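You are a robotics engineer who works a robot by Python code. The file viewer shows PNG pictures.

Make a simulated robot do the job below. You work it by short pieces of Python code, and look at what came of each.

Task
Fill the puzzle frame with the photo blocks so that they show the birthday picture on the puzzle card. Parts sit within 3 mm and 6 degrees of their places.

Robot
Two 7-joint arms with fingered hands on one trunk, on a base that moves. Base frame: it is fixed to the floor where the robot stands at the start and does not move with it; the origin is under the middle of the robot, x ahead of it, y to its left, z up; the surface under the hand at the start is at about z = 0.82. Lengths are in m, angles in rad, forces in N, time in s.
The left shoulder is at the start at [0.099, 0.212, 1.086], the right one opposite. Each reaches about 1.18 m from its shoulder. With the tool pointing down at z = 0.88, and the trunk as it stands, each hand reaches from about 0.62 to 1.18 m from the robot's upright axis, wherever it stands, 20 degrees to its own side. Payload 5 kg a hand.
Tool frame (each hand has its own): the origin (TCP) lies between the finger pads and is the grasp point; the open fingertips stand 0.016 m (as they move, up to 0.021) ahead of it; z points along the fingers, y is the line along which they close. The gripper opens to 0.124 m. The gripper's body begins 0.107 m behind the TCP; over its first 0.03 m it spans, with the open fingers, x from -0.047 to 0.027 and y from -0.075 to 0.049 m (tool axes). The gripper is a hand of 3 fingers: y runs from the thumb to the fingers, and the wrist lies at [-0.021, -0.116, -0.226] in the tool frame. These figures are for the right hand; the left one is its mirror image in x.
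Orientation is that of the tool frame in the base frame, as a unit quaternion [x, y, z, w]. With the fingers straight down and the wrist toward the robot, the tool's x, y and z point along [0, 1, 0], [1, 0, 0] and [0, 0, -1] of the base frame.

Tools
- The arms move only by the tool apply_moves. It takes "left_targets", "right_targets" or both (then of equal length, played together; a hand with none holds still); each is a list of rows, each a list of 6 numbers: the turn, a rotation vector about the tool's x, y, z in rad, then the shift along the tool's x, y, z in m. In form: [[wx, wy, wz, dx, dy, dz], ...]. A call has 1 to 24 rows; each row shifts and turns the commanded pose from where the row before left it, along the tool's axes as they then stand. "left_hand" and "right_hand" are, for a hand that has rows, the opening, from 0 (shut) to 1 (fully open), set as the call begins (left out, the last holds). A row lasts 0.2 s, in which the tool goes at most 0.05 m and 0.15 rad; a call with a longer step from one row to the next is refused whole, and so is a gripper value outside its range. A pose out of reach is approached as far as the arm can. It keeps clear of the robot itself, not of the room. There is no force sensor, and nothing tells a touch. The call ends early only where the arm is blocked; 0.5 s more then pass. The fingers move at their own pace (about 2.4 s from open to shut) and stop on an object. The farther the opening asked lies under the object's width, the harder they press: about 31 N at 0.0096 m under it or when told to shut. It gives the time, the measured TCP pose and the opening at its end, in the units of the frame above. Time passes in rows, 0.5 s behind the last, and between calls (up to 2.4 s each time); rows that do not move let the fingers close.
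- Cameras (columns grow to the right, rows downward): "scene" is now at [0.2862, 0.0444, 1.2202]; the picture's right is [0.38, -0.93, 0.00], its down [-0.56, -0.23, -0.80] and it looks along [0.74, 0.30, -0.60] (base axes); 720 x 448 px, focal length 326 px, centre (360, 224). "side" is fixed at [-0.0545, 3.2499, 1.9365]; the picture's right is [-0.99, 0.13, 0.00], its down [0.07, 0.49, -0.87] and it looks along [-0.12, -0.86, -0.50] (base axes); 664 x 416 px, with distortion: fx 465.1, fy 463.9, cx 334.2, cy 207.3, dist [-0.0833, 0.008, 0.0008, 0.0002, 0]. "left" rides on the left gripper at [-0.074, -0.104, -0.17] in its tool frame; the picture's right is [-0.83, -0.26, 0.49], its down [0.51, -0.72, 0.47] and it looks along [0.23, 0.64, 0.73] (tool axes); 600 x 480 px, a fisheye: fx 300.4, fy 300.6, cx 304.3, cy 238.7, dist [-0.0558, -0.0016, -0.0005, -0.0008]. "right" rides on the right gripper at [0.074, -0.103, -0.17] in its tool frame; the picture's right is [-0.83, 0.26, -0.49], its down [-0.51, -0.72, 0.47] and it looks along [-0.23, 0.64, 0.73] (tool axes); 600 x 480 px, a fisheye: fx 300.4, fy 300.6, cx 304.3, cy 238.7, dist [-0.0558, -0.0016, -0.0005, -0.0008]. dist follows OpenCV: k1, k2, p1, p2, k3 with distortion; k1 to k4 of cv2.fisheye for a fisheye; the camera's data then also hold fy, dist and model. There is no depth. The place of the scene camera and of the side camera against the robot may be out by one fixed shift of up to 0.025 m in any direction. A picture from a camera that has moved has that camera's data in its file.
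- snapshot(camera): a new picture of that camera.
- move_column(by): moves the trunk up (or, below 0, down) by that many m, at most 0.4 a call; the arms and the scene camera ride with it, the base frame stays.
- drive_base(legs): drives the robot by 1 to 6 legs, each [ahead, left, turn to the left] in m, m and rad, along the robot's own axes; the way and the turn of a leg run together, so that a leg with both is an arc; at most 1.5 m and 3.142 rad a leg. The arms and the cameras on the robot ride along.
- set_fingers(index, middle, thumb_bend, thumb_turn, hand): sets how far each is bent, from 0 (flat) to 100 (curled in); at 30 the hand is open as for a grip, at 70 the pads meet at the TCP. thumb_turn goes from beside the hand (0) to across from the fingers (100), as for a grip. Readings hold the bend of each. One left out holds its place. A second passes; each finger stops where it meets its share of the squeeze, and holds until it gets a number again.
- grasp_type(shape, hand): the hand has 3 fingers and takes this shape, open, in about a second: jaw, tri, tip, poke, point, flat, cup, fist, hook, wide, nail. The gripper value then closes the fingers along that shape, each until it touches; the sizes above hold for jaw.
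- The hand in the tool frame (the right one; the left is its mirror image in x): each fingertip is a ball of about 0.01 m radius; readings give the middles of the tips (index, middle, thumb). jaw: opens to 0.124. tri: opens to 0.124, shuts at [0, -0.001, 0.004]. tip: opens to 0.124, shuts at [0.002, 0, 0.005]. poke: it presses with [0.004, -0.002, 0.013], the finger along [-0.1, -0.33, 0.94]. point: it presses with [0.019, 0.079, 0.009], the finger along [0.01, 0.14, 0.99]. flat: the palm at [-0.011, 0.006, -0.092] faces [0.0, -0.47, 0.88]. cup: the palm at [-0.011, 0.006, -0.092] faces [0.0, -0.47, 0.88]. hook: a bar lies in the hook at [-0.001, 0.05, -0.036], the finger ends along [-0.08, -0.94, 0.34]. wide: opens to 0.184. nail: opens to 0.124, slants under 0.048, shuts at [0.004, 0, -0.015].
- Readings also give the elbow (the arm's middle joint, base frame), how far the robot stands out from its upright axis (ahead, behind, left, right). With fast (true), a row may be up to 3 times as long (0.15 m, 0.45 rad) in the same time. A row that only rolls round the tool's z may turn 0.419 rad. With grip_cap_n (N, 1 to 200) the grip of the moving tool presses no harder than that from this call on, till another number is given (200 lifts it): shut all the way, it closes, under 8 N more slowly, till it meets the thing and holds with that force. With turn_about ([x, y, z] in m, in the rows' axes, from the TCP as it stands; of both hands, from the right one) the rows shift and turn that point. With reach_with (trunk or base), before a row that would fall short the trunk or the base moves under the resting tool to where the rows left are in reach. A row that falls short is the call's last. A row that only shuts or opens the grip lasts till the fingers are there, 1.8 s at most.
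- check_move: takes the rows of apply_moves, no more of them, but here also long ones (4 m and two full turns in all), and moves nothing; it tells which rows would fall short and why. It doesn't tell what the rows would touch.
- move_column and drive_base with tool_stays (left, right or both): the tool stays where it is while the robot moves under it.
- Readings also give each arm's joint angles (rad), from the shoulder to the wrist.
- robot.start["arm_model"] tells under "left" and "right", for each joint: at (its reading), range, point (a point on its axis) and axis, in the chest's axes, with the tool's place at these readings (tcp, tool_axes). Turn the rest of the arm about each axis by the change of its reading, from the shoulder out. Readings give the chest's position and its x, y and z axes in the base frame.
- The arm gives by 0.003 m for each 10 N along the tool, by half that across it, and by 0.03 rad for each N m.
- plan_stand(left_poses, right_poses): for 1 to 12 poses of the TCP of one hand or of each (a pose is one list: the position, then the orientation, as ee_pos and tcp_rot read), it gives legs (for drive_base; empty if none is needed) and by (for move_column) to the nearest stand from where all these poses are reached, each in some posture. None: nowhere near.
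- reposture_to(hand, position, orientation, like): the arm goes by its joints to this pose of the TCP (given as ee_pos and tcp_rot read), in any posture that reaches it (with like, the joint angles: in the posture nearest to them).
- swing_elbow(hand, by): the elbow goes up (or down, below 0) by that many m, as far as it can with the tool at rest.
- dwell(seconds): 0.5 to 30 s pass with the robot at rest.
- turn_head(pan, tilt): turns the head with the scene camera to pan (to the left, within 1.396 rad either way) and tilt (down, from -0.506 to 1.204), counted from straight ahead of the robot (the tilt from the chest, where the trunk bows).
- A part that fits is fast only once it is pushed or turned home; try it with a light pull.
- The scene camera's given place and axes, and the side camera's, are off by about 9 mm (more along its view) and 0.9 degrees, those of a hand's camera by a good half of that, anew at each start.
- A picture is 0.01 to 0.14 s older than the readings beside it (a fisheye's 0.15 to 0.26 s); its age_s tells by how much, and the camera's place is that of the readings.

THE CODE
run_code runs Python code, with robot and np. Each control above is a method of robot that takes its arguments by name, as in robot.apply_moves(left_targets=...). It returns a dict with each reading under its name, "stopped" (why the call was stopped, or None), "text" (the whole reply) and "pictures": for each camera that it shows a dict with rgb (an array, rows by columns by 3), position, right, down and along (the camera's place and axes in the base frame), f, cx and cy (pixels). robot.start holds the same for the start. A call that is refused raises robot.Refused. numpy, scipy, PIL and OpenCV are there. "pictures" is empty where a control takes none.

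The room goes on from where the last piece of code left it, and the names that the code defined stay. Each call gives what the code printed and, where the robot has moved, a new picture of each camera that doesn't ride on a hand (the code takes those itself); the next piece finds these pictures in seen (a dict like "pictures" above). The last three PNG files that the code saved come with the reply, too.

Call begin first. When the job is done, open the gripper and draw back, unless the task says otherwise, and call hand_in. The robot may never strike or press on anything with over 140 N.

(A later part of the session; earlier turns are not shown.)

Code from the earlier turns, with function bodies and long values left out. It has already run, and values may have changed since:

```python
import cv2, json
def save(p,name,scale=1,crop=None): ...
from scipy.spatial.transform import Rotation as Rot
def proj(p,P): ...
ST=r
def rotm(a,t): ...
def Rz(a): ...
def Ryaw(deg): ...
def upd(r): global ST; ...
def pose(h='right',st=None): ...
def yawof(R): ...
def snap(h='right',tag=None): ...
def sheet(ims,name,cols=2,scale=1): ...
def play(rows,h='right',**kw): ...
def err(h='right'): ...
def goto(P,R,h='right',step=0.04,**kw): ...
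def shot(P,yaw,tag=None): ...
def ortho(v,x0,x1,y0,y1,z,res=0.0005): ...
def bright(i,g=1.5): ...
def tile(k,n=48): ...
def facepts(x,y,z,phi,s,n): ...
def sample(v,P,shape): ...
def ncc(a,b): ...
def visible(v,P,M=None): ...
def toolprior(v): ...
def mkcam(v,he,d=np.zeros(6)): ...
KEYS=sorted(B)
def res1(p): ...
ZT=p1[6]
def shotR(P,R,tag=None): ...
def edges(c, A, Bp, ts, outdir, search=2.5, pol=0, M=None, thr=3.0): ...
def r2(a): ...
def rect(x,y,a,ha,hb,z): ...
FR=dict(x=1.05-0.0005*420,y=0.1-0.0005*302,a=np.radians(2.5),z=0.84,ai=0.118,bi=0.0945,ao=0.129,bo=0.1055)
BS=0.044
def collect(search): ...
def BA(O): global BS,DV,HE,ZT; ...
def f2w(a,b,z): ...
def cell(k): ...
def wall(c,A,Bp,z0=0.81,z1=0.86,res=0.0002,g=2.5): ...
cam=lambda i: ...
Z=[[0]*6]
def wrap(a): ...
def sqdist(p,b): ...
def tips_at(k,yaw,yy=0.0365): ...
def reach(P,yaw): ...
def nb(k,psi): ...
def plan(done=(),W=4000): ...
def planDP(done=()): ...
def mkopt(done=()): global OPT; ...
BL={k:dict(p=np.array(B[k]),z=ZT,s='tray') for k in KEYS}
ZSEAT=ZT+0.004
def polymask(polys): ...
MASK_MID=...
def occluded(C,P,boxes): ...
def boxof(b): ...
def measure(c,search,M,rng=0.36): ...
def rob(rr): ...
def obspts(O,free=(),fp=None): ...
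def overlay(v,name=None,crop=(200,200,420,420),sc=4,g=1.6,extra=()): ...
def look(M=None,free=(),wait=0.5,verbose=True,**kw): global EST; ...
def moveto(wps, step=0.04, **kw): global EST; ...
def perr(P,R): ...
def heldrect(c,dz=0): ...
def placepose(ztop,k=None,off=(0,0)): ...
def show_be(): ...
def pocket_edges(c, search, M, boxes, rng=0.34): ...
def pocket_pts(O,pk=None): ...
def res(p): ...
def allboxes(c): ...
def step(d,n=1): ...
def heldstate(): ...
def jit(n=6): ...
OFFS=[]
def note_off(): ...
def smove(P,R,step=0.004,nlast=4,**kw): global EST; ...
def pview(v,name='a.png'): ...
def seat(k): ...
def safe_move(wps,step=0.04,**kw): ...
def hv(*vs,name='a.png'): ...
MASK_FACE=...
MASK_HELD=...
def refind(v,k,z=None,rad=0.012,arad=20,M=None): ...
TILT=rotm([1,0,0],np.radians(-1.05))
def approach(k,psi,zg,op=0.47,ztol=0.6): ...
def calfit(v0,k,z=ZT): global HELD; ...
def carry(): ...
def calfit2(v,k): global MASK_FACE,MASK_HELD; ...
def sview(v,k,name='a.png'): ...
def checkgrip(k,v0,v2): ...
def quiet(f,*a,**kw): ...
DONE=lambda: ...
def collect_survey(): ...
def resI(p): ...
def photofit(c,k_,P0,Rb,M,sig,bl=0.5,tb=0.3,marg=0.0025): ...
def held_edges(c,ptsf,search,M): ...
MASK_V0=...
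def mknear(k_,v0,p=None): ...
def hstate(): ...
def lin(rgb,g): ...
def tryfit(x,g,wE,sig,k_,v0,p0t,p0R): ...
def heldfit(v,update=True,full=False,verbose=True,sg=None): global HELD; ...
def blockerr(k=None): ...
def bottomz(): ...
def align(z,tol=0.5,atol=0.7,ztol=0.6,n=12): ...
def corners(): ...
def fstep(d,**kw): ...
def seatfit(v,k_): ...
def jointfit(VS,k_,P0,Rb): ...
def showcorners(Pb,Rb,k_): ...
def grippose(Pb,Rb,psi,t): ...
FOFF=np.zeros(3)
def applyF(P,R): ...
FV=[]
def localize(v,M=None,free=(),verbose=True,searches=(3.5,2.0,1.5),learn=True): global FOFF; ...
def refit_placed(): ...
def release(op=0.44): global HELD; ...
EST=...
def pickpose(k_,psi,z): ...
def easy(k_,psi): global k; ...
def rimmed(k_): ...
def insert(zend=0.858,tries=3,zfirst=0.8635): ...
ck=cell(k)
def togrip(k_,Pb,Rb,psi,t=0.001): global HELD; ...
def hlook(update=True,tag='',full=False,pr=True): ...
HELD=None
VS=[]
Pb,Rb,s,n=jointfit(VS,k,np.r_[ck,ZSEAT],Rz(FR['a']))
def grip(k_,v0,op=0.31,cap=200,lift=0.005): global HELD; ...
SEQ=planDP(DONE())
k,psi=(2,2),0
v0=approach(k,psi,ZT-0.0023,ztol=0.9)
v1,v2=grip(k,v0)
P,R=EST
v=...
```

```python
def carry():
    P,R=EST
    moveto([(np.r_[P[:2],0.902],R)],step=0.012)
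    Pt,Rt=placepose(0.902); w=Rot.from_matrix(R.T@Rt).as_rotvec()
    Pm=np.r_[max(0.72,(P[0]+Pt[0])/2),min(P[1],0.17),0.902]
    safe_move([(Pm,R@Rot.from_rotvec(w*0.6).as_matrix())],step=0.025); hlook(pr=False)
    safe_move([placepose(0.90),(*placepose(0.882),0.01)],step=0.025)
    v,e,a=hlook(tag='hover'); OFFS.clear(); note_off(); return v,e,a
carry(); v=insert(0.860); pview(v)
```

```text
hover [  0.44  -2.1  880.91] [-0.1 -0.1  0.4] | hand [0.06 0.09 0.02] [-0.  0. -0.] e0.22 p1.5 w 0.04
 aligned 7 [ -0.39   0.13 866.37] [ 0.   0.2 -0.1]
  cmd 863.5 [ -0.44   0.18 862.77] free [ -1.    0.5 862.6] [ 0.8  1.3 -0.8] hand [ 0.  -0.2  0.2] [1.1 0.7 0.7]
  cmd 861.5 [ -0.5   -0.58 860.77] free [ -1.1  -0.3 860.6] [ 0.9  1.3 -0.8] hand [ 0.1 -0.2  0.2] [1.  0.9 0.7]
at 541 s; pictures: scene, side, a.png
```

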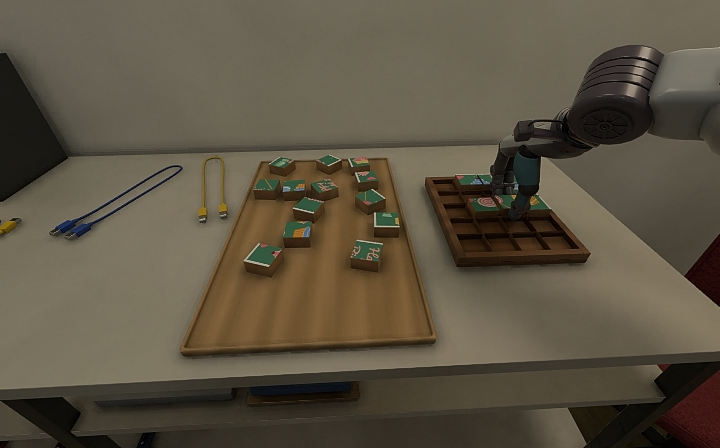

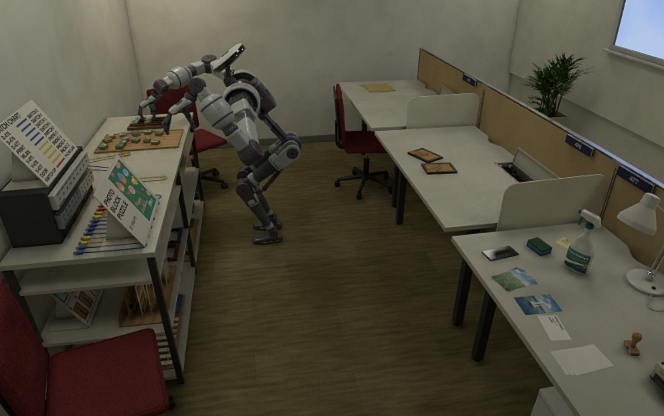

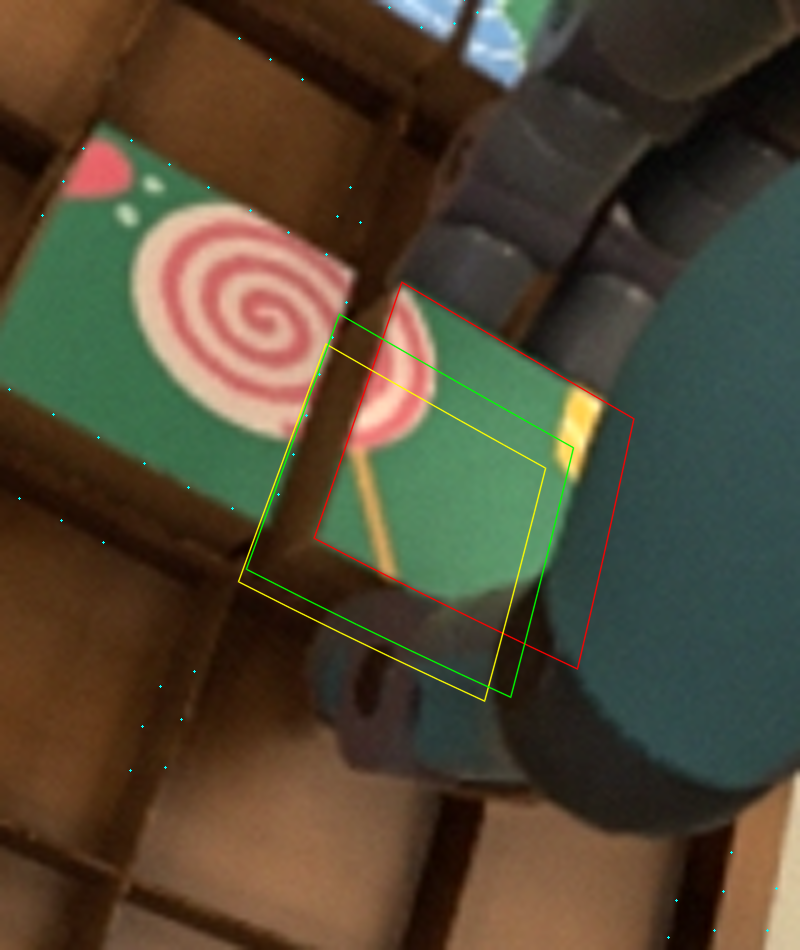

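```python
v=release(); ims=[sview(v,k,None)]
def easy(k_,psi):
    global k
    k=k_; print('=====',k_,psi)
    v0=approach(k_,psi,ZT-0.002,ztol=0.9)
    grip(k_,v0); carry()
    onrim=any(x not in KEYS for x in nb(k_,psi))
    zend=max(0.859,0.8435+0.0143-HELD['t'][2]+(0.0012 if onrim else -0.0005))
    insert(zend); v=release(); return sview(v,k_,None)
for kk,psi in [((3,1),-90),((3,0),0)]:
    ims.append(easy(kk,psi))
sheet(ims,'a.png',3,0.5)
```

```text
seat (2, 2) [ 0.16 -0.37  1.15] dz,tilt (array([0.9, 0.3, 0.3]), np.float64(1.9)) FOFF [-0.5 -1.9  9.8]
===== (3, 1) -90
at grip (3, 1) (array([-1.  , -0.81,  0.14]), array([ 0.34, -0.02,  0.15]))
  width 0.04 t [-2.59 -0.88 -1.96] p 1.0 [[0.0087, 0.029, 0.0051], [-0.0149, 0.0305, 0.0035], [0.0002, -0.031, 0.0043]]
  held n 15 med 0.08 photo 0.9 shift [-0.12  0.02 -0.01] [0.54 0.73 0.18] sd [0.31 0.41 0.68 0.35 0.33 0.17]
hover [ -1.09  -3.18 880.47] [-0.3 -0.7  0.7] | hand [ 0.01 -0.01  0.02] [-0.3  1.   0.1] e0.37 p1.2 w 0.0402
 aligned 3 [ -0.02   0.13 866.99] [-0.1 -0.3 -0.1]
  cmd 863.5 [  0.07   0.48 863.41] free [  0.1   0.5 863.5] [-0.2 -0.   1.2] hand [-0.1 -0.3 -0.1] [-0.1 -0.3 -1.3]
  cmd 861.5 [  0.54   0.66 860.96] free [  0.5   0.5 860.8] [-0.3 -0.3  0.7] hand [ 0.1 -0.2  0.2] [-0.2 -0.  -0.8]
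  cmd 859.2 [  0.47   0.42 858.86] free [  0.4   0.2 858.6] [-0.1 -0.3  0.8] hand [0.  0.1 0.3] [-0.  -0.  -0.8]
seat (3, 1) [0.16 0.05 1.37] dz,tilt (array([-0.2, -0.2,  0.2]), np.float64(1.5)) FOFF [-0.8 -1.6 10.4]
===== (3, 0) 0
at grip (3, 0) (array([-1.07, -0.56, -0.11]), array([0.17, 0.06, 0.02]))
  width 0.0408 t [-2.28  0.12 -2.11] p 1.1 [[0.0086, 0.0299, 0.0052], [-0.0149, 0.0303, 0.0047], [0.0, -0.0307, 0.0039]]
  held n 17 med 0.04 photo 1.2 shift [ 0.25 -0.08 -0.28] [-0.17 -0.14  0.05] sd [0.4  0.54 0.91 0.59 0.62 0.21]
hover [ -1.32  -1.19 883.26] [ 0.1 -0.4  0.7] | hand [ 0.03  0.02 -0.  ] [ 0.   0.1 -0. ] e0.12 p2.4 w 0.0407
 aligned 2 [  0.33  -0.37 868.8 ] [0.1 0.2 0.2]
  cmd 863.5 [  0.3   -0.33 863.88] free [  0.4  -0.6 863.7] [-0.3  0.2  0.2] hand [-0.1  0.1  0.2] [ 0.  -0.4 -0. ]
  cmd 861.5 [  0.97  -0.99 861.93] free [  1.1  -1.  861.8] [ 1.6 -0.   0.5] hand [-0.1  0.   0.3] [-0.2  1.5 -0.3]
  cmd 859.5 [  1.09  -0.74 860.24] free [  1.1  -0.7 860.3] [ 0.7 -0.1  0.4] hand [ 0.1 -0.1 -0. ] [-0.2  0.6 -0.3]
seat (3, 0) [ 0.88 -0.39  0.83] dz,tilt (array([0.2, 0.3, 0.2]), np.float64(2.0)) FOFF [-0.6 -1.8  9.9]
at 611 s; pictures: scene, side, a.png
```

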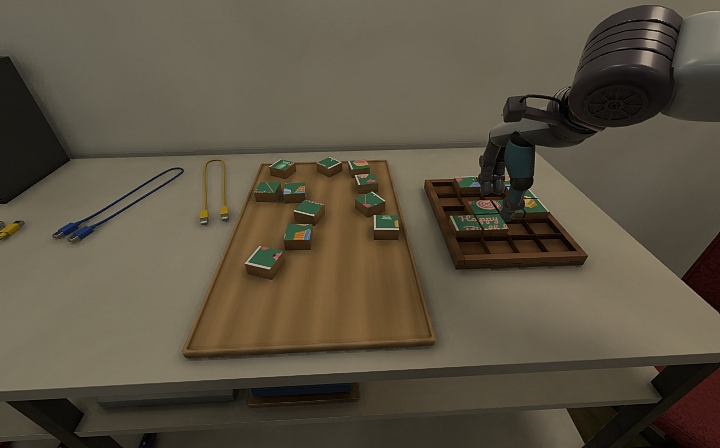

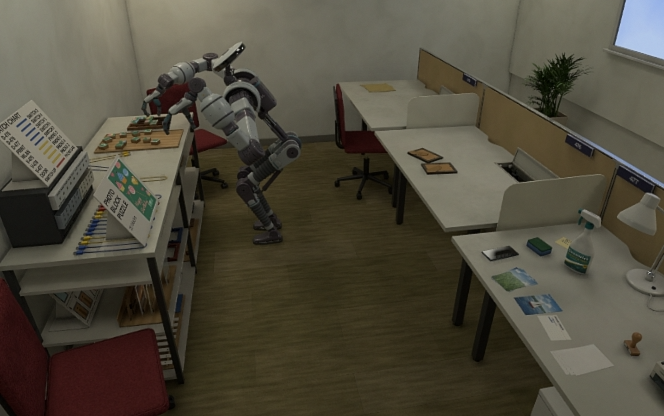

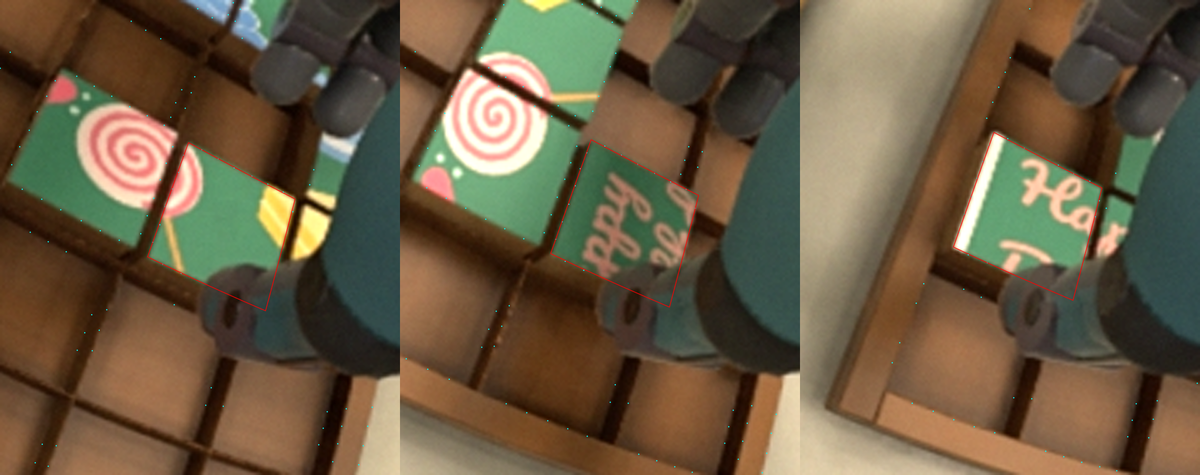

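```python
ims=[]
for kk,psi in [((4,0),-90),((4,2),90)]:
    ims.append(easy(kk,psi))
sheet(ims,'a.png',3,0.5)
```

```text
===== (4, 0) -90
at grip (4, 0) (array([ 0.83,  0.95, -0.74]), array([ 0.26, -0.03, -0.13]))
  width 0.0402 t [-3.07 -0.54 -2.69] p 0.9 [[0.0079, 0.0289, 0.0047], [-0.0164, 0.0299, 0.0043], [-0.0003, -0.0316, 0.0036]]
  held n 14 med 0.31 photo 0.8 shift [-0.26  0.02  0.19] [-0.08  1.25 -0.02] sd [0.5  0.82 1.37 0.85 1.32 0.67]
hover [  0.65  -3.63 880.47] [0.6 0.3 1.5] | hand [0.11 0.53 0.04] [ 0.3 -0.  -1. ] e0.37 p1.0 w 0.0412
 aligned 6 [  0.18  -0.38 868.96] [ 0.1 -0.3  0. ]
  cmd 863.5 [ -0.11   0.06 865.36] free [  0.5  -0.2 864.7] [ 0.1 -1.9  0. ] hand [0.3 0.  0.7] [-0.   1.6  0. ]
   caught, shift [ 0.1 -0.1]
  cmd 863.5 [ -0.14   0.23 864.91] free [  0.5  -0.2 864.2] [-0.1 -2.1  0.2] hand [0.5 0.1 0.7] [-0.2  1.9  0.3]
   caught, shift [ 0.3 -0.3]
  cmd 863.5 [ -0.12   0.27 864.19] free [  0.7   0.  863.6] [ 0.  -2.3  0.5] hand [0.4 0.1 0.6] [-0.2  2.1 -0. ]
  cmd 861.7 [ -0.03   0.32 863.89] free [  0.3   0.1 863.5] [ 0.1 -1.2  0.3] hand [0.2 0.1 0.4] [-0.2  0.9  0.1]
   caught, shift [-0.1 -1.1]
  cmd 861.7 [  0.     0.24 863.73] free [  0.4   0.1 863.4] [ 0.3 -1.2  0.5] hand [ 0.2 -0.   0.3] [-0.1  0.9  0. ]
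   caught, shift [-0.4 -1.4]
  cmd 861.7 [ -0.18   0.29 864.04] free [  0.9   0.  863.3] [ 0.4 -3.   0.5] hand [ 0.4 -0.1  0.8] [-0.1  2.7 -0.1]
   caught, shift [ 0.1 -1.2]
  cmd 861.7 [ -0.08   0.07 863.95] free [  0.6   0.4 863.3] [ 1.8 -2.   0.1] hand [ 0.1 -0.2  0.8] [1.4 1.7 0.3]
   caught, shift [ 0.5 -0.8]
  cmd 861.7 [ -0.04  -0.04 863.8 ] free [  0.6   0.8 863.5] [ 2.3 -1.7  0.2] hand [-0.1 -0.1  0.4] [1.9 1.4 0.2]
   caught, shift [ 0.6 -0.8]
  cmd 861.7 [ -0.19   0.03 863.84] free [  0.6   0.8 863.5] [ 2.4 -2.1 -0.1] hand [0.  0.2 0.4] [1.9 1.8 0.4]
 out [ -1.66   0.57 875.4 ] [ 0.4 -0.5 -0.8] | hand [-0.8   0.03  0.01] [0.2 0.2 0.8] e0.41 p1.1 w 0.0411
Traceback (most recent call last):
  File "code67", line 4, in <module>
    ims.append(easy(kk,psi))
               ~~~~^^^^^^^^
  File "code66", line 10, in easy
    insert(zend); v=release(); return sview(v,k_,None)
    ~~~~~~^^^^^^
  File "code57", line 31, in insert
    if abs(HELD['t'][2]-0.002)>0.0045: raise RuntimeError('grip changed')
                                       ^^^^^^^^^^^^^^^^^^^^^^^^^^^^^^^^^^
RuntimeError: grip changed
at 649 s; pictures: scene, side
```

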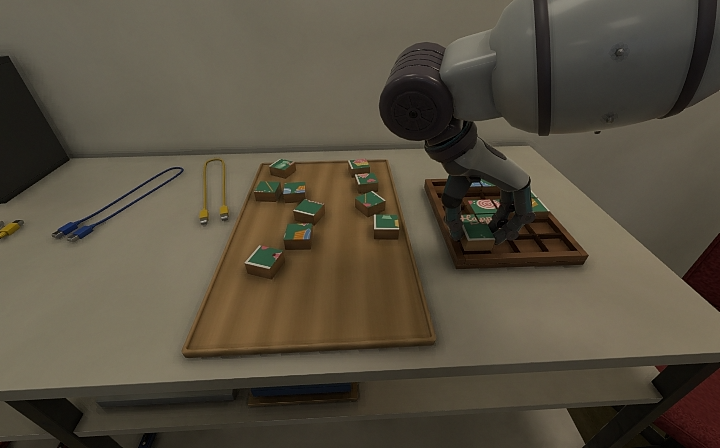

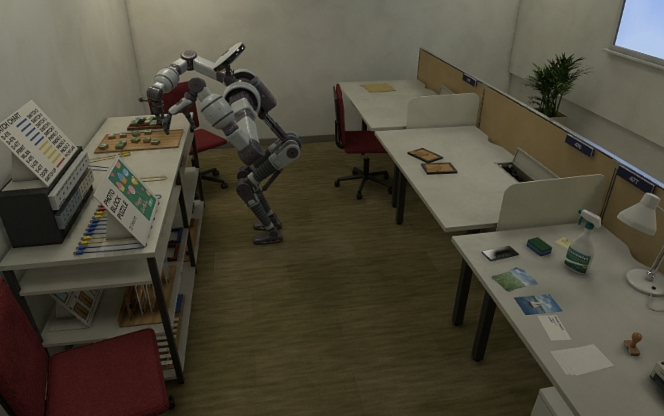

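```python
def insert(zend=0.858,tries=3,zfirst=0.8635,zok=None,zt=None):
    k_=HELD['k']; zc=0.8675 if rimmed(k_) else 0.8657; zok=zend+0.0012 if zok is None else zok; tz=HELD['t'][2]; zt=zc+0.0013 if zt is None else zt
    for attempt in range(tries):
        for z in (max(0.873,zt+0.003),max(0.871,zt+0.001)): smove(*placepose(z)); v,e,a=hlook(pr=False); note_off()
        tol,ztol=0.35,0.6
        for i in range(14):
            smove(*placepose(zt,off=np.random.uniform(-.00015,.00015,2)),nlast=8); v,e,a=hlook(pr=False); note_off()
            if np.abs(e[:2]).max()<tol and abs(a[2])<0.5 and abs(e[2]-zt*1000)<ztol and i>0: break
            tol+=0.02; ztol+=0.02
        print(' aligned',i+1,e.round(2),a.round(1))
        lat=np.zeros(2); zcmd=max(zend,zfirst); Pt,Rt=placepose(0.0); ok=False; nc=0; dy=0
        ray=r2(-FR['a'])@(Rt[:2,:2]@np.array([-0.6,0.8])); aim=[0,0,1,1,-1,-1,0,0]
        for j in range(14):
            smove(Pt+np.r_[r2(FR['a'])@lat,zcmd],Rz(np.radians(dy))@Rt,step=0.006,nlast=8)
            v=look(verbose=False); p,m=heldfit(v,False,True,False); keep=(HELD['t'],HELD['R']); HELD['t'],HELD['R']=v['hp']; e,a=blockerr(); HELD['t'],HELD['R']=keep
            if v['ph']>2.9: pview(v); raise RuntimeError('fit poor')
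            heldfit(v,False,False,False); HELD['t'],HELD['R']=v['hp']; e1,a1=blockerr(); HELD['t'],HELD['R']=keep
            ztool=blockerr()[0][2]
            print('  cmd %.1f'%(zcmd*1000),e1.round(2),'free',e.round(1),a.round(1),'hand',(p[:3]*1000).round(1),np.degrees(p[3:]).round(1),'tcp %.1f'%(EST[0][2]*1000))
            tl=np.degrees(np.abs(p[3:5]).max())
            if ztool<zok*1000 and e[2]<zok*1000+0.8 and tl<3.2: ok=True; break
            if tl>4.5 or abs(p[2])>0.0025: break
            if ztool-zcmd*1000<1.2 and tl<3 and e[2]-zcmd*1000<2.2 and zcmd>zend: zcmd=max(zend,zcmd-(0.002 if zcmd>0.862 else 0.0035))
            else:
                if nc>=7: break
                lat=np.clip(lat+np.clip(ray*0.6*aim[nc]-e1[:2],-.8,.8)/1000,-.0014,.0014); dy=np.clip(dy-0.7*a1[2],-1.5,1.5); nc+=1; print('   caught, shift',(lat*1000).round(1))
        if ok: return v
        smove(Pt+[0,0,0.875],Rt,nlast=8); v,e,a=hlook(True,' out',tl>3)
        if tl>3: HELD['R0']=HELD['R'].copy(); HELD['z0']=0.5*(HELD['z0']+HELD['t'][2])
        if abs(HELD['t'][2]-tz)>0.002: raise RuntimeError('grip changed')
    raise RuntimeError('did not enter')
v=insert(0.8625,zfirst=0.8625,zok=0.8644); im1=pview(v,None)
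v=release(); sheet([im1,sview(v,k,None)],'a.png',2,0.7)
```

```text
aligned 13 [ -0.18   0.06 869.28] [ 0.4 -0.2  0.1]
  cmd 862.5 [ -0.13   0.19 864.08] free [  1.2   0.4 863.5] [ 0.6 -3.   0.6] hand [ 0.3 -0.1  0.6] [ 0.4  2.9 -0.5] tcp 861.4
seat (4, 0) [ 0.03 -0.27  0.03] dz,tilt (array([ 0.3, -0.5,  0.8]), np.float64(1.3)) FOFF [-1.  -1.6  9.3]
at 674 s; pictures: scene, side, a.png
```

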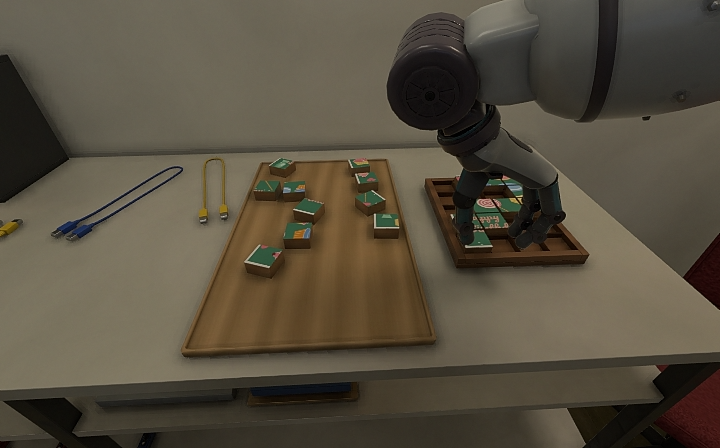

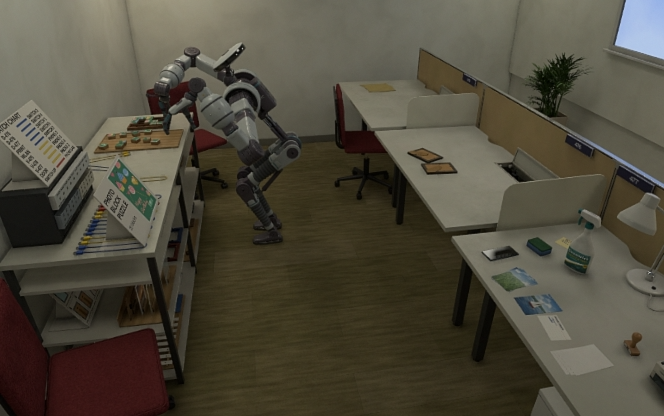

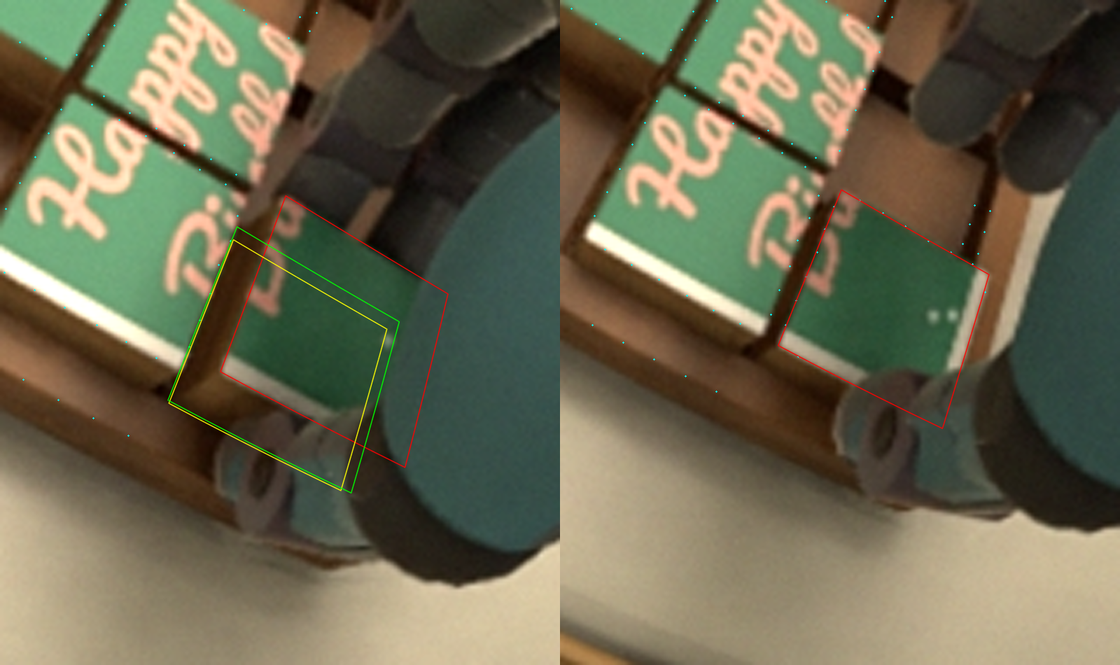

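```python
safe_move([([0.62,0.0,0.93],Ryaw(85))])
r=upd(robot.grasp_type(shape='nail',hand='right')); print(r['right_fingertips'],r['right_grip_width'])
r=upd(robot.turn_head(pan=-0.5,tilt=0.7))
ims=[];ims2=[]
for g in (0.55,0.47,0.42,0.385,0.35,0.31,0.25):
    r=play(Z,right_hand=g); r=play(Z); print(g,r['right_grip_width'],r['right_fingertips'],r['right_bend'])
    if g in(0.47,0.385,0.35,0.25):
        x=snap(); ims.append(cv2.resize(bright(x['rgb'][200:400,240:400],2),None,fx=2.5,fy=2.5,interpolation=cv2.INTER_CUBIC))
        s=robot.snapshot(camera='scene')['pictures']['scene']; u=proj(s,pose()[0])[0].astype(int)
        ims2.append(cv2.resize(bright(np.asarray(s['rgb'])[u[1]-60:u[1]+30,u[0]-60:u[0]+60],2),None,fx=6,fy=6,interpolation=cv2.INTER_CUBIC))
sheet(ims,'a.png',4); sheet(ims2,'b.png',2)
```

```text
[[0.0006, 0.0702, 0.0029], [-0.0131, -0.0033, -0.0536], [0.0009, -0.0721, 0.0022]] 0.11
0.55 0.0693 [[0.0005, 0.044, 0.0029], [-0.0128, -0.0041, -0.0571], [-0.0017, -0.0448, 0.0009]] [49.0, 93.0, 50.0, 100.0]
0.47 0.0582 [[0.0014, 0.0395, -0.0061], [-0.0133, -0.0031, -0.0561], [0.0009, -0.0392, -0.0077]] [56.0, 93.0, 44.0, 100.0]
0.42 0.0514 [[0.0025, 0.0361, -0.0116], [-0.0126, -0.0035, -0.0577], [0.0017, -0.0364, -0.0126]] [60.0, 93.0, 43.0, 100.0]
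0.385 0.048 [[0.003, 0.0337, -0.0152], [-0.0131, -0.0042, -0.0565], [0.0018, -0.0344, -0.0166]] [64.0, 93.0, 45.0, 100.0]
0.35 0.0432 [[0.0032, 0.0309, -0.0153], [-0.0131, -0.0042, -0.0565], [0.0018, -0.0319, -0.0171]] [67.0, 93.0, 48.0, 100.0]
0.31 0.0395 [[0.0045, 0.0299, -0.0148], [-0.0131, -0.0042, -0.0565], [0.0021, -0.0291, -0.0167]] [69.0, 93.0, 50.0, 100.0]
0.25 0.0306 [[0.0035, 0.026, -0.0143], [-0.0131, -0.0042, -0.0565], [0.0028, -0.0263, -0.0159]] [71.0, 93.0, 50.0, 100.0]
at 691 s; pictures: scene, side, a.png, b.png
```

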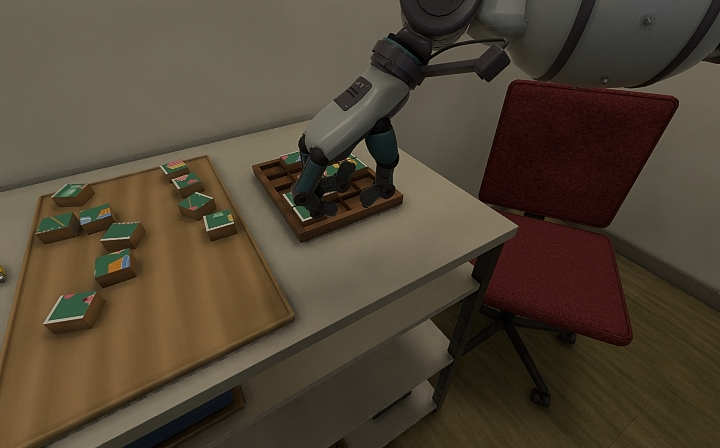

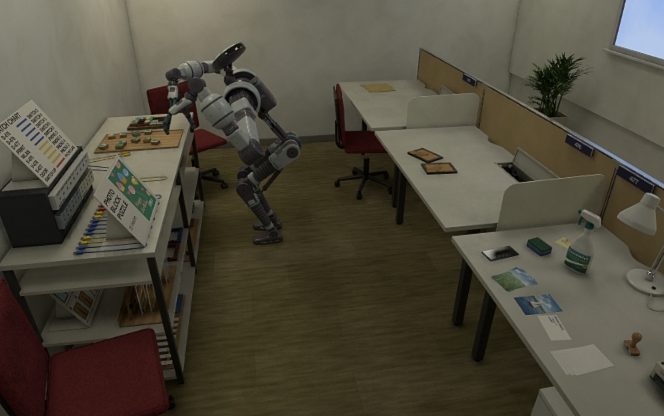

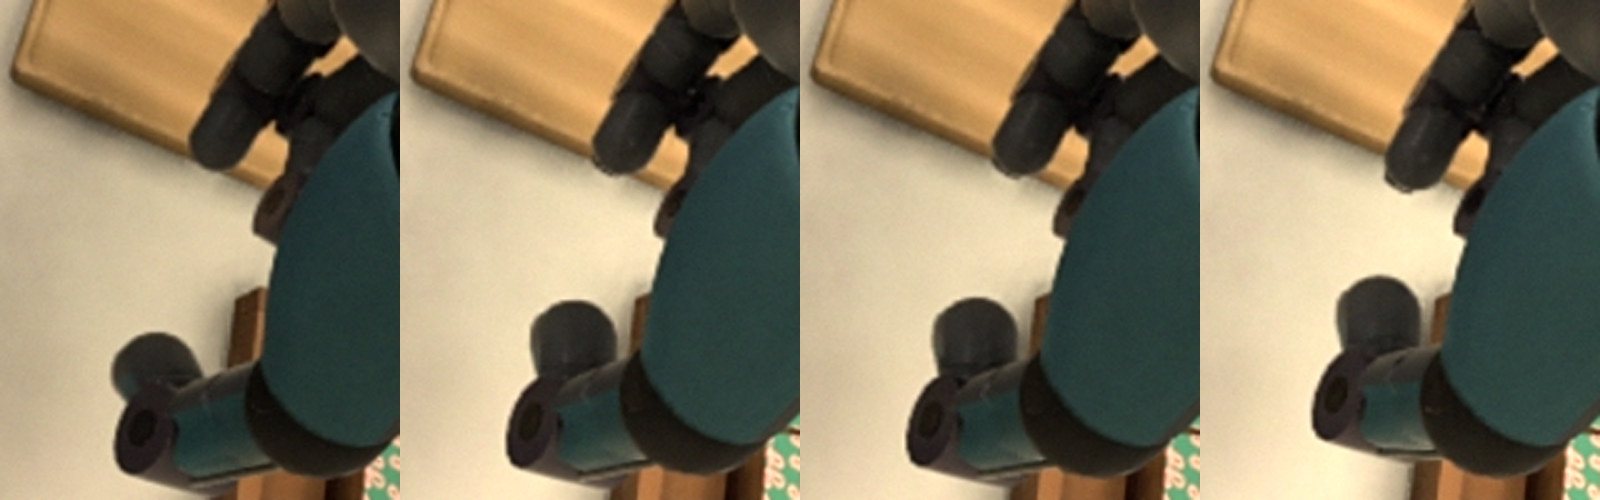

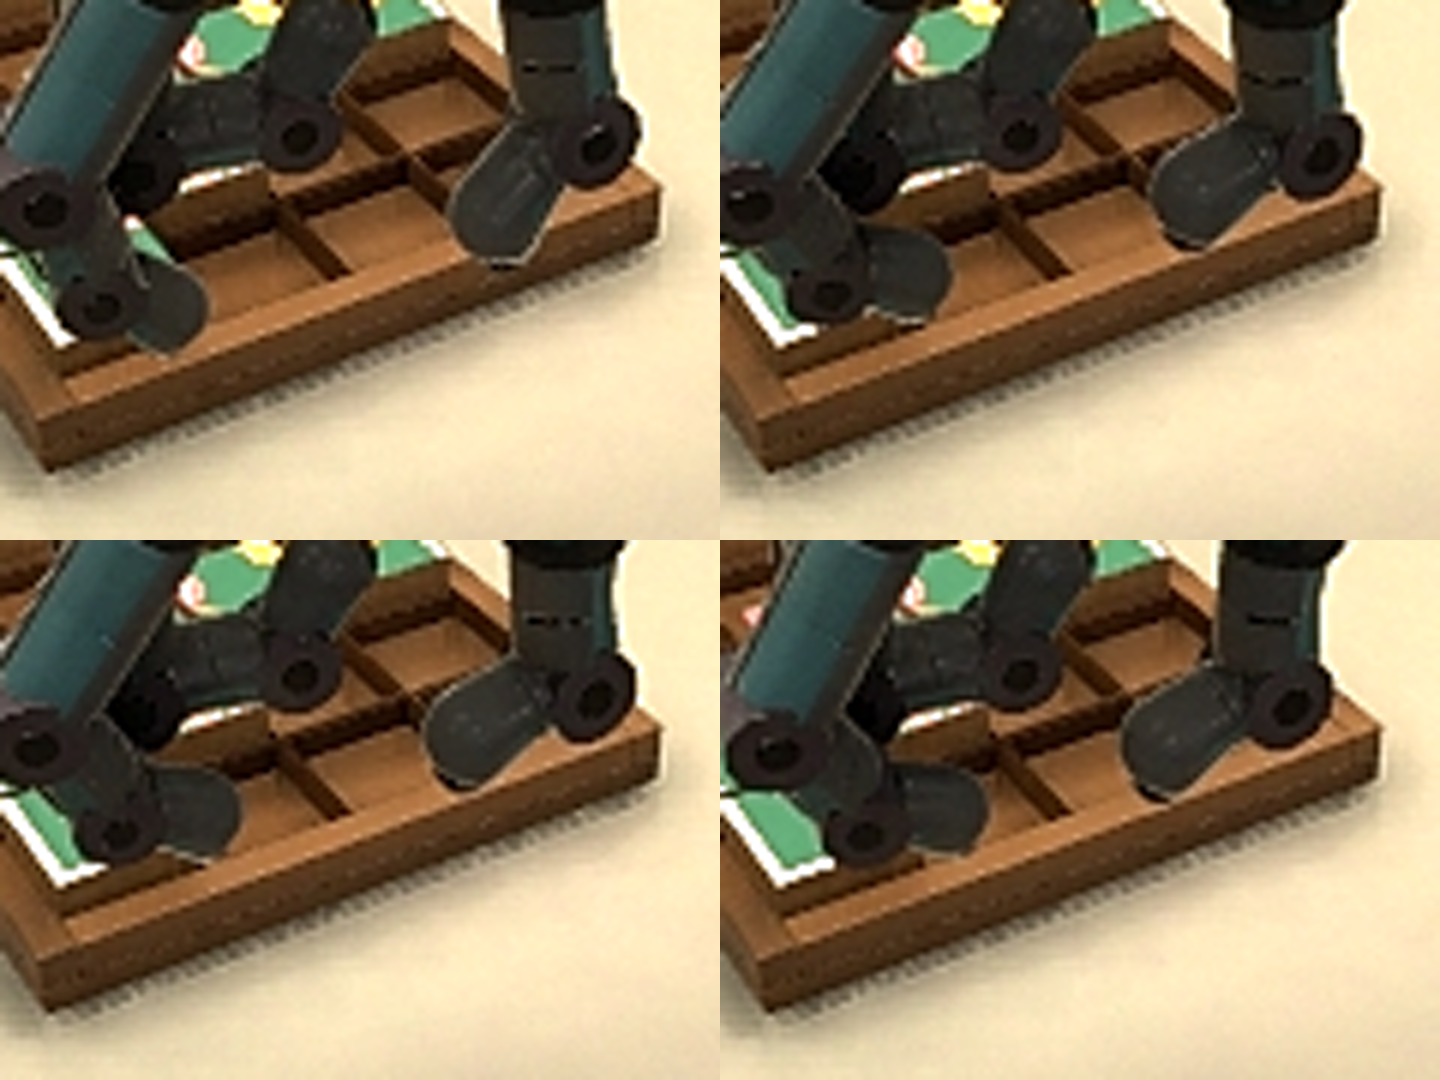

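```python
s=seen['scene']; Cs=np.array(s['position']); print(Cs)
Pn=np.array([0.57,0.10,1.09]); xa=(Cs-Pn)/np.linalg.norm(Cs-Pn); za=np.array([0,0,-1.])-xa*(-xa[2]); za/=np.linalg.norm(za); Rn=np.c_[xa,np.cross(za,xa),za]
print(yawof(Rn))
safe_move([(Pn,Rn)])
r=upd(robot.turn_head(pan=-0.42,tilt=0.45))
def sideview():
    s=robot.snapshot(camera='scene')['pictures']['scene']; P,R=pose()
    ys=np.arange(0.06,-0.06,-0.0001); zs=np.arange(-0.04,0.025,0.0001); Y,Zz=np.meshgrid(ys,zs)
    W=P+np.stack([np.full(Y.size,0.003),Y.ravel(),Zz.ravel()],1)@R.T
    uv=proj(s,W).astype(np.float32).reshape(*Y.shape,2)
    im=bright(cv2.remap(np.asarray(s['rgb']).astype(np.uint8),uv[...,0],uv[...,1],cv2.INTER_CUBIC),2.2).copy()
    for t in (ST['right_fingertips'][0],ST['right_fingertips'][2]):
        cv2.circle(im,(int((0.06-t[1])*1e4),int((t[2]+0.04)*1e4)),100,(0,255,255),1)
    return im
ims=[]
for g in (0.385,0.31):
    play(Z,right_hand=g); play(Z); ims.append(sideview()); print(ST['right_fingertips'])
upd(robot.grasp_type(shape='jaw',hand='right')); play(Z,right_hand=0.31); play(Z); ims.append(sideview()); print(ST['right_fingertips'])
sheet(ims,'a.png',1,0.9)
```

```text
[0.3177 0.1606 1.2209]
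76.49396033275006
[[0.0026, 0.0343, -0.0133], [-0.0131, -0.0042, -0.0565], [0.0034, -0.0337, -0.0165]]
[[0.0043, 0.0293, -0.0138], [-0.0131, -0.0042, -0.0565], [0.0025, -0.0301, -0.0173]]
[[0.0082, 0.0289, 0.0052], [-0.0155, 0.029, 0.0048], [-0.0006, -0.0299, 0.0026]]
at 700 s; pictures: scene, side, a.png
```

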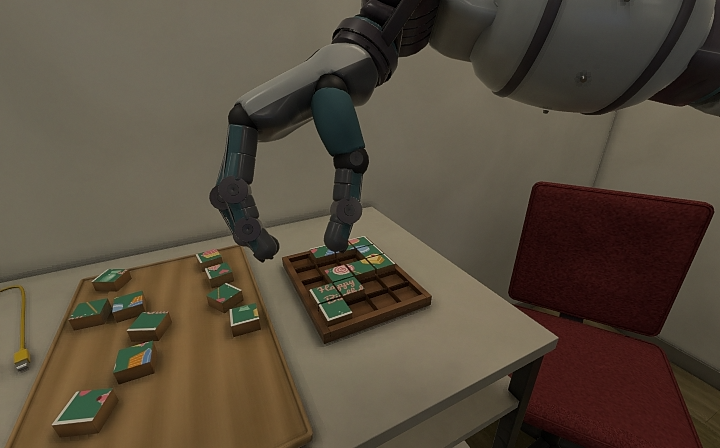

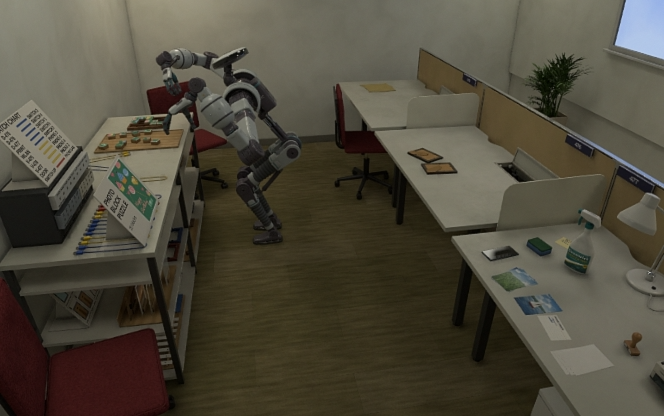

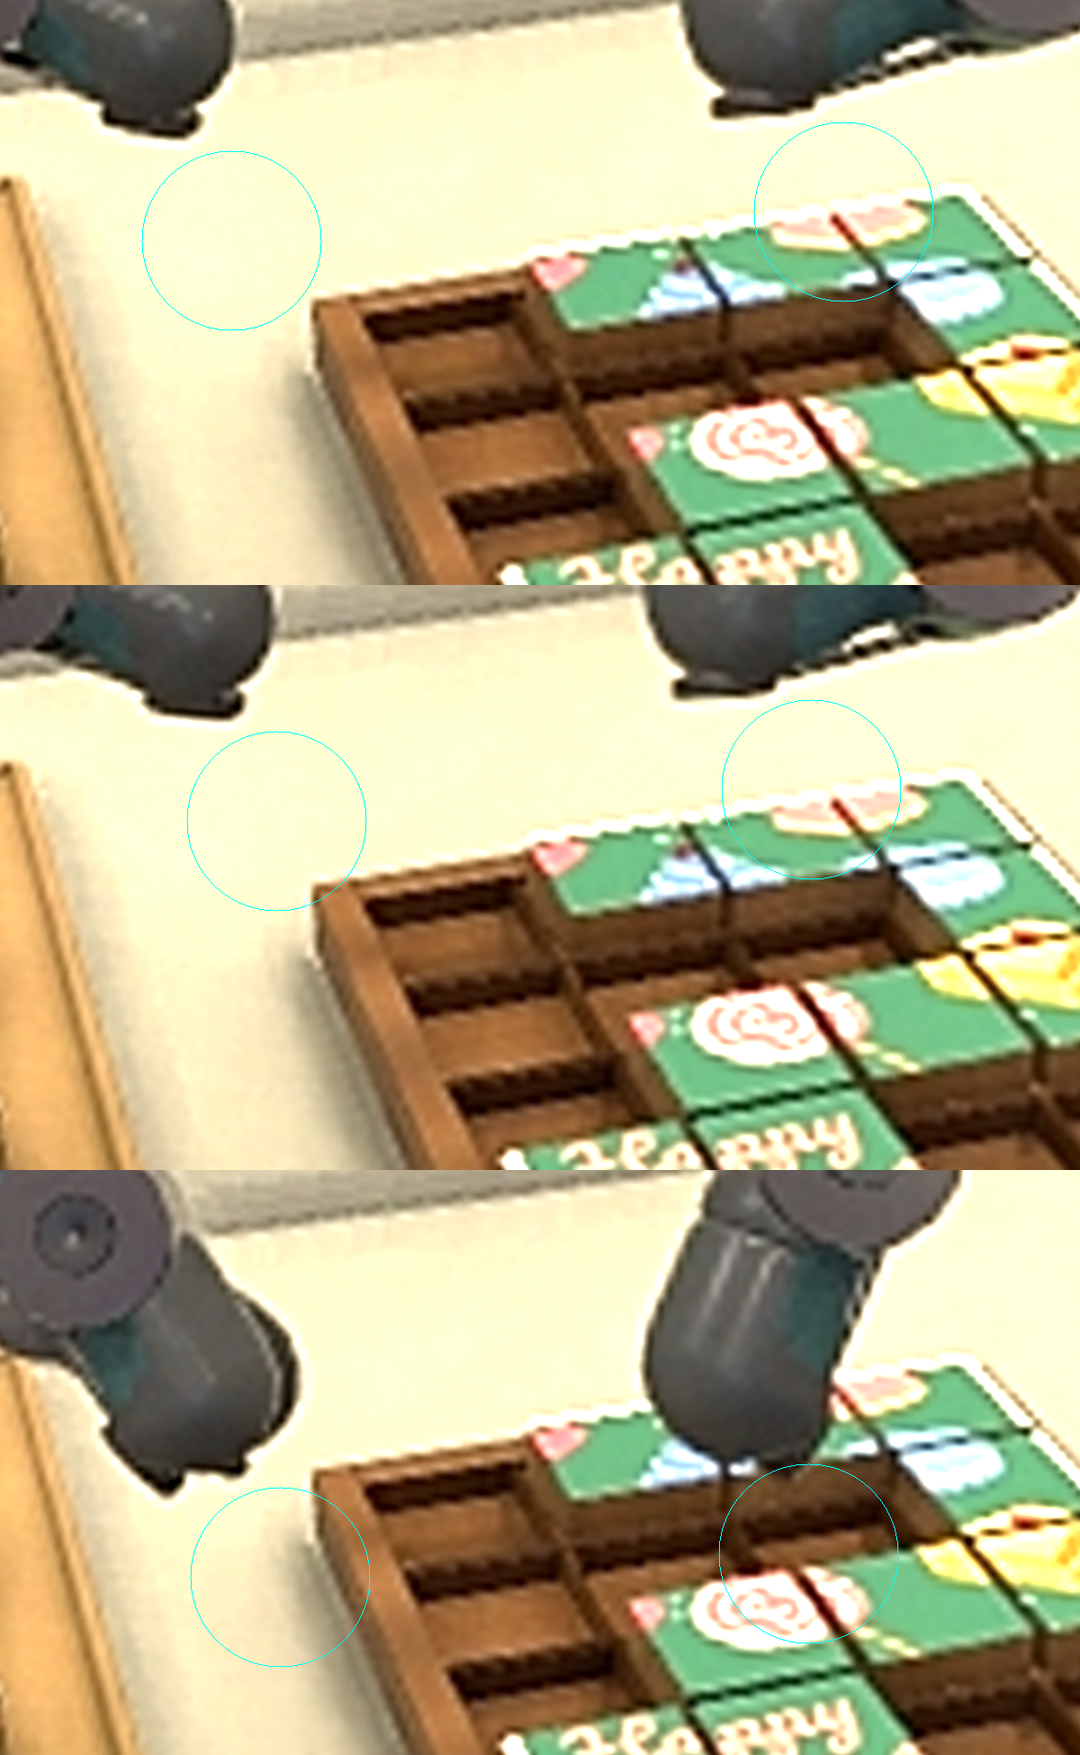

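```python
upd(robot.turn_head(pan=0.0,tilt=0.65))
JAWM=dict(MASK_MID=MASK_MID,MASK_FACE=MASK_FACE,MASK_HELD=MASK_HELD,MASK_V0=MASK_V0,XO=-0.003,YO=-0.001,TILT=TILT)
_rest=[[345,240],[420,200],[600,225],[600,480],[275,480],[277,375],[284,345]]
_face=polymask([[[311,268],[318,240]]+_rest+[[290,322],[300,308],[322,307],[331,316],[337,298],[337,278],[320,281]]])
NAILM=dict(MASK_MID=polymask([[[308,268],[314,240],[335,195],[362,178],[385,150],[425,150],[600,225],[600,480],[530,480],[520,400],[470,380],[440,325],[365,385],[330,395],[290,395],[277,375],[282,345],[288,320],[300,305],[325,305],[335,300],[335,283],[318,283]]]),
  MASK_FACE=_face,MASK_HELD=_face,MASK_V0=_face,XO=0.003,YO=0.0,TILT=rotm([1,0,0],np.radians(-2.1)))
MODE='jaw'
def set_mode(m):
    global MODE
    MODE=m; globals().update(JAWM if m=='jaw' else NAILM); upd(robot.grasp_type(shape=m,hand='right'))
EST=pose()
safe_move([([0.8,0.25,0.95],Ryaw(0))])
set_mode('nail'); play(Z,right_hand=0.385)
def approach(k_,psi,zg,op=None,ztol=0.6):
    nail=MODE=='nail'; op=op or (0.385 if nail else 0.47); dz=-0.018 if nail else 0
    P,R=EST; Pt,Rt=pickpose(k_,psi,0.905)
    safe_move([(np.r_[P[:2],max(P[2],0.905)],R),(Pt,Rt),(*pickpose(k_,psi,0.885+dz/2),0.015)],right_hand=op)
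    b0=BL[k_]['p'].copy(); v=look(free=[k_],verbose=False); OFFS.clear(); note_off()
    d=BL[k_]['p']-b0
    if np.abs(d[:2]).max()>0.001 or abs(d[2])>0.02: print('block moved',d)
    else: BL[k_]['p']=b0+0.3*d
    smove(*pickpose(k_,psi,0.873+dz),step=0.008); v=look(verbose=False); note_off()
    smove(*pickpose(k_,psi,zg),step=0.006); v=look(verbose=False); note_off()
    for i in range(8):
        e,a=perr(*pickpose(k_,psi,zg))
        if abs(e[2])<ztol and np.abs(e[:2]).max()<1.5: break
        smove(*pickpose(k_,psi,zg+np.random.uniform(-1e-4,1e-4)),nlast=3); v=look(verbose=False); note_off()
    print('at grip',k_,perr(*pickpose(k_,psi,zg)),'lsd',(v['lsd'][:3]*1000).round(2))
    return v
k,psi=(4,2),90
v0=approach(k,psi,ZT-0.0082,ztol=0.4); print(ST['right_fingertips'])
im=overlay(v0,None,(250,230,370,380),6,extra=[(rect(*BL[k]['p'],BS/2,BS/2,ZT),(255,0,0))])
mm=cv2.resize(MASK_FACE[230:380,250:370].astype(np.uint8),None,fx=6,fy=6,interpolation=cv2.INTER_NEAREST); cv2.drawContours(im,cv2.findContours(mm,cv2.RETR_LIST,cv2.CHAIN_APPROX_NONE)[0],-1,(255,255,0),1); save(im,'a.png')
```

```text
at grip (4, 2) (array([ 0.07, -0.96, -0.21]), array([-0.03,  0.13,  0.17])) lsd [0.09 0.16 0.24]
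[[0.0023, 0.0336, -0.0141], [-0.0118, -0.0042, -0.0564], [0.0035, -0.0346, -0.0159]]
at 716 s; pictures: scene, side, a.png
```

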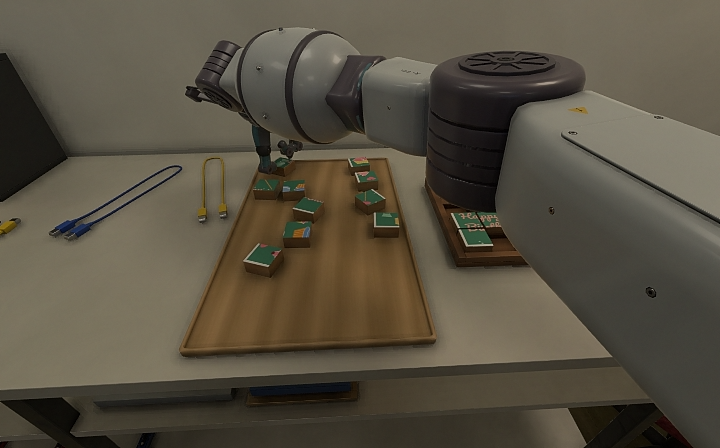

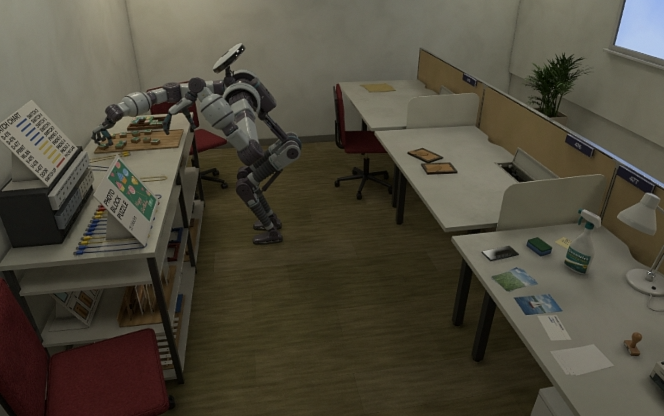

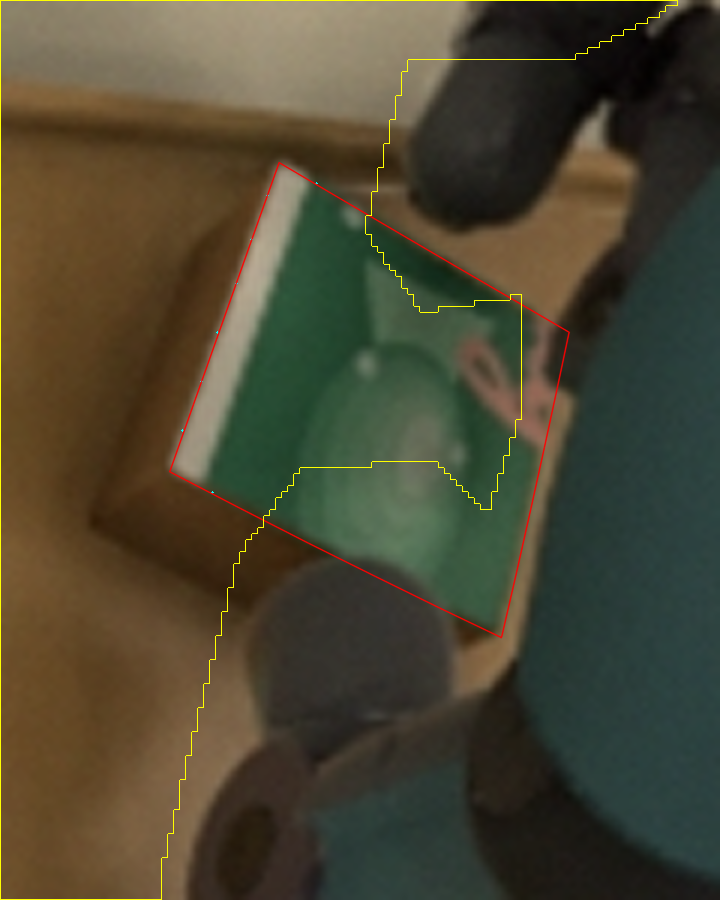

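```python
_face=polymask([[[315,262],[318,240]]+_rest+[[288,330],[297,316],[312,312],[325,317],[331,328],[334,322],[339,298],[339,282],[334,276],[321,277]]])
NAILM.update(MASK_FACE=_face,MASK_HELD=_face,MASK_V0=_face); globals().update(NAILM)
v1,v2=grip(k,v0,0.26,8,0.004)
P,R=EST
for dy in (0,10,-10,0):
    moveto([(P,Rz(np.radians(dy))@R)]); v=look(wait=1.5,verbose=False); heldfit(v,False,True); print(ST['right_grip_width'],ST['right_fingertips'][0],ST['right_fingertips'][2])
hv(v1,v)
```

```text
width 0.0358 t [ 3.9  -0.25 -7.51] p 4.9 [[0.0039, 0.0275, -0.0141], [-0.0119, -0.0039, -0.0712], [0.0027, -0.0297, -0.0164]]
  held n 21 med 0.11 photo 4.5 shift [ 1.59 -1.39 -3.5 ] [ 6.6  -1.47  2.16] sd [0.25 0.41 0.63 0.51 0.36 0.24]
Traceback (most recent call last):
  File "code72", line 4, in <module>
    v1,v2=grip(k,v0,0.26,8,0.004)
          ~~~~^^^^^^^^^^^^^^^^^^^
  File "code64", line 11, in grip
    if abs(p[2])>0.0015 or np.abs(p[3:5]).max()>0.045 or ST['right_grip_width']<0.033 or v2['ph']>3: hv(v,v2); raise RuntimeError('bad grip')
                                                                                                               ^^^^^^^^^^^^^^^^^^^^^^^^^^^^^^
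RuntimeError: bad grip
at 720 s; pictures: scene, side, a.png
```

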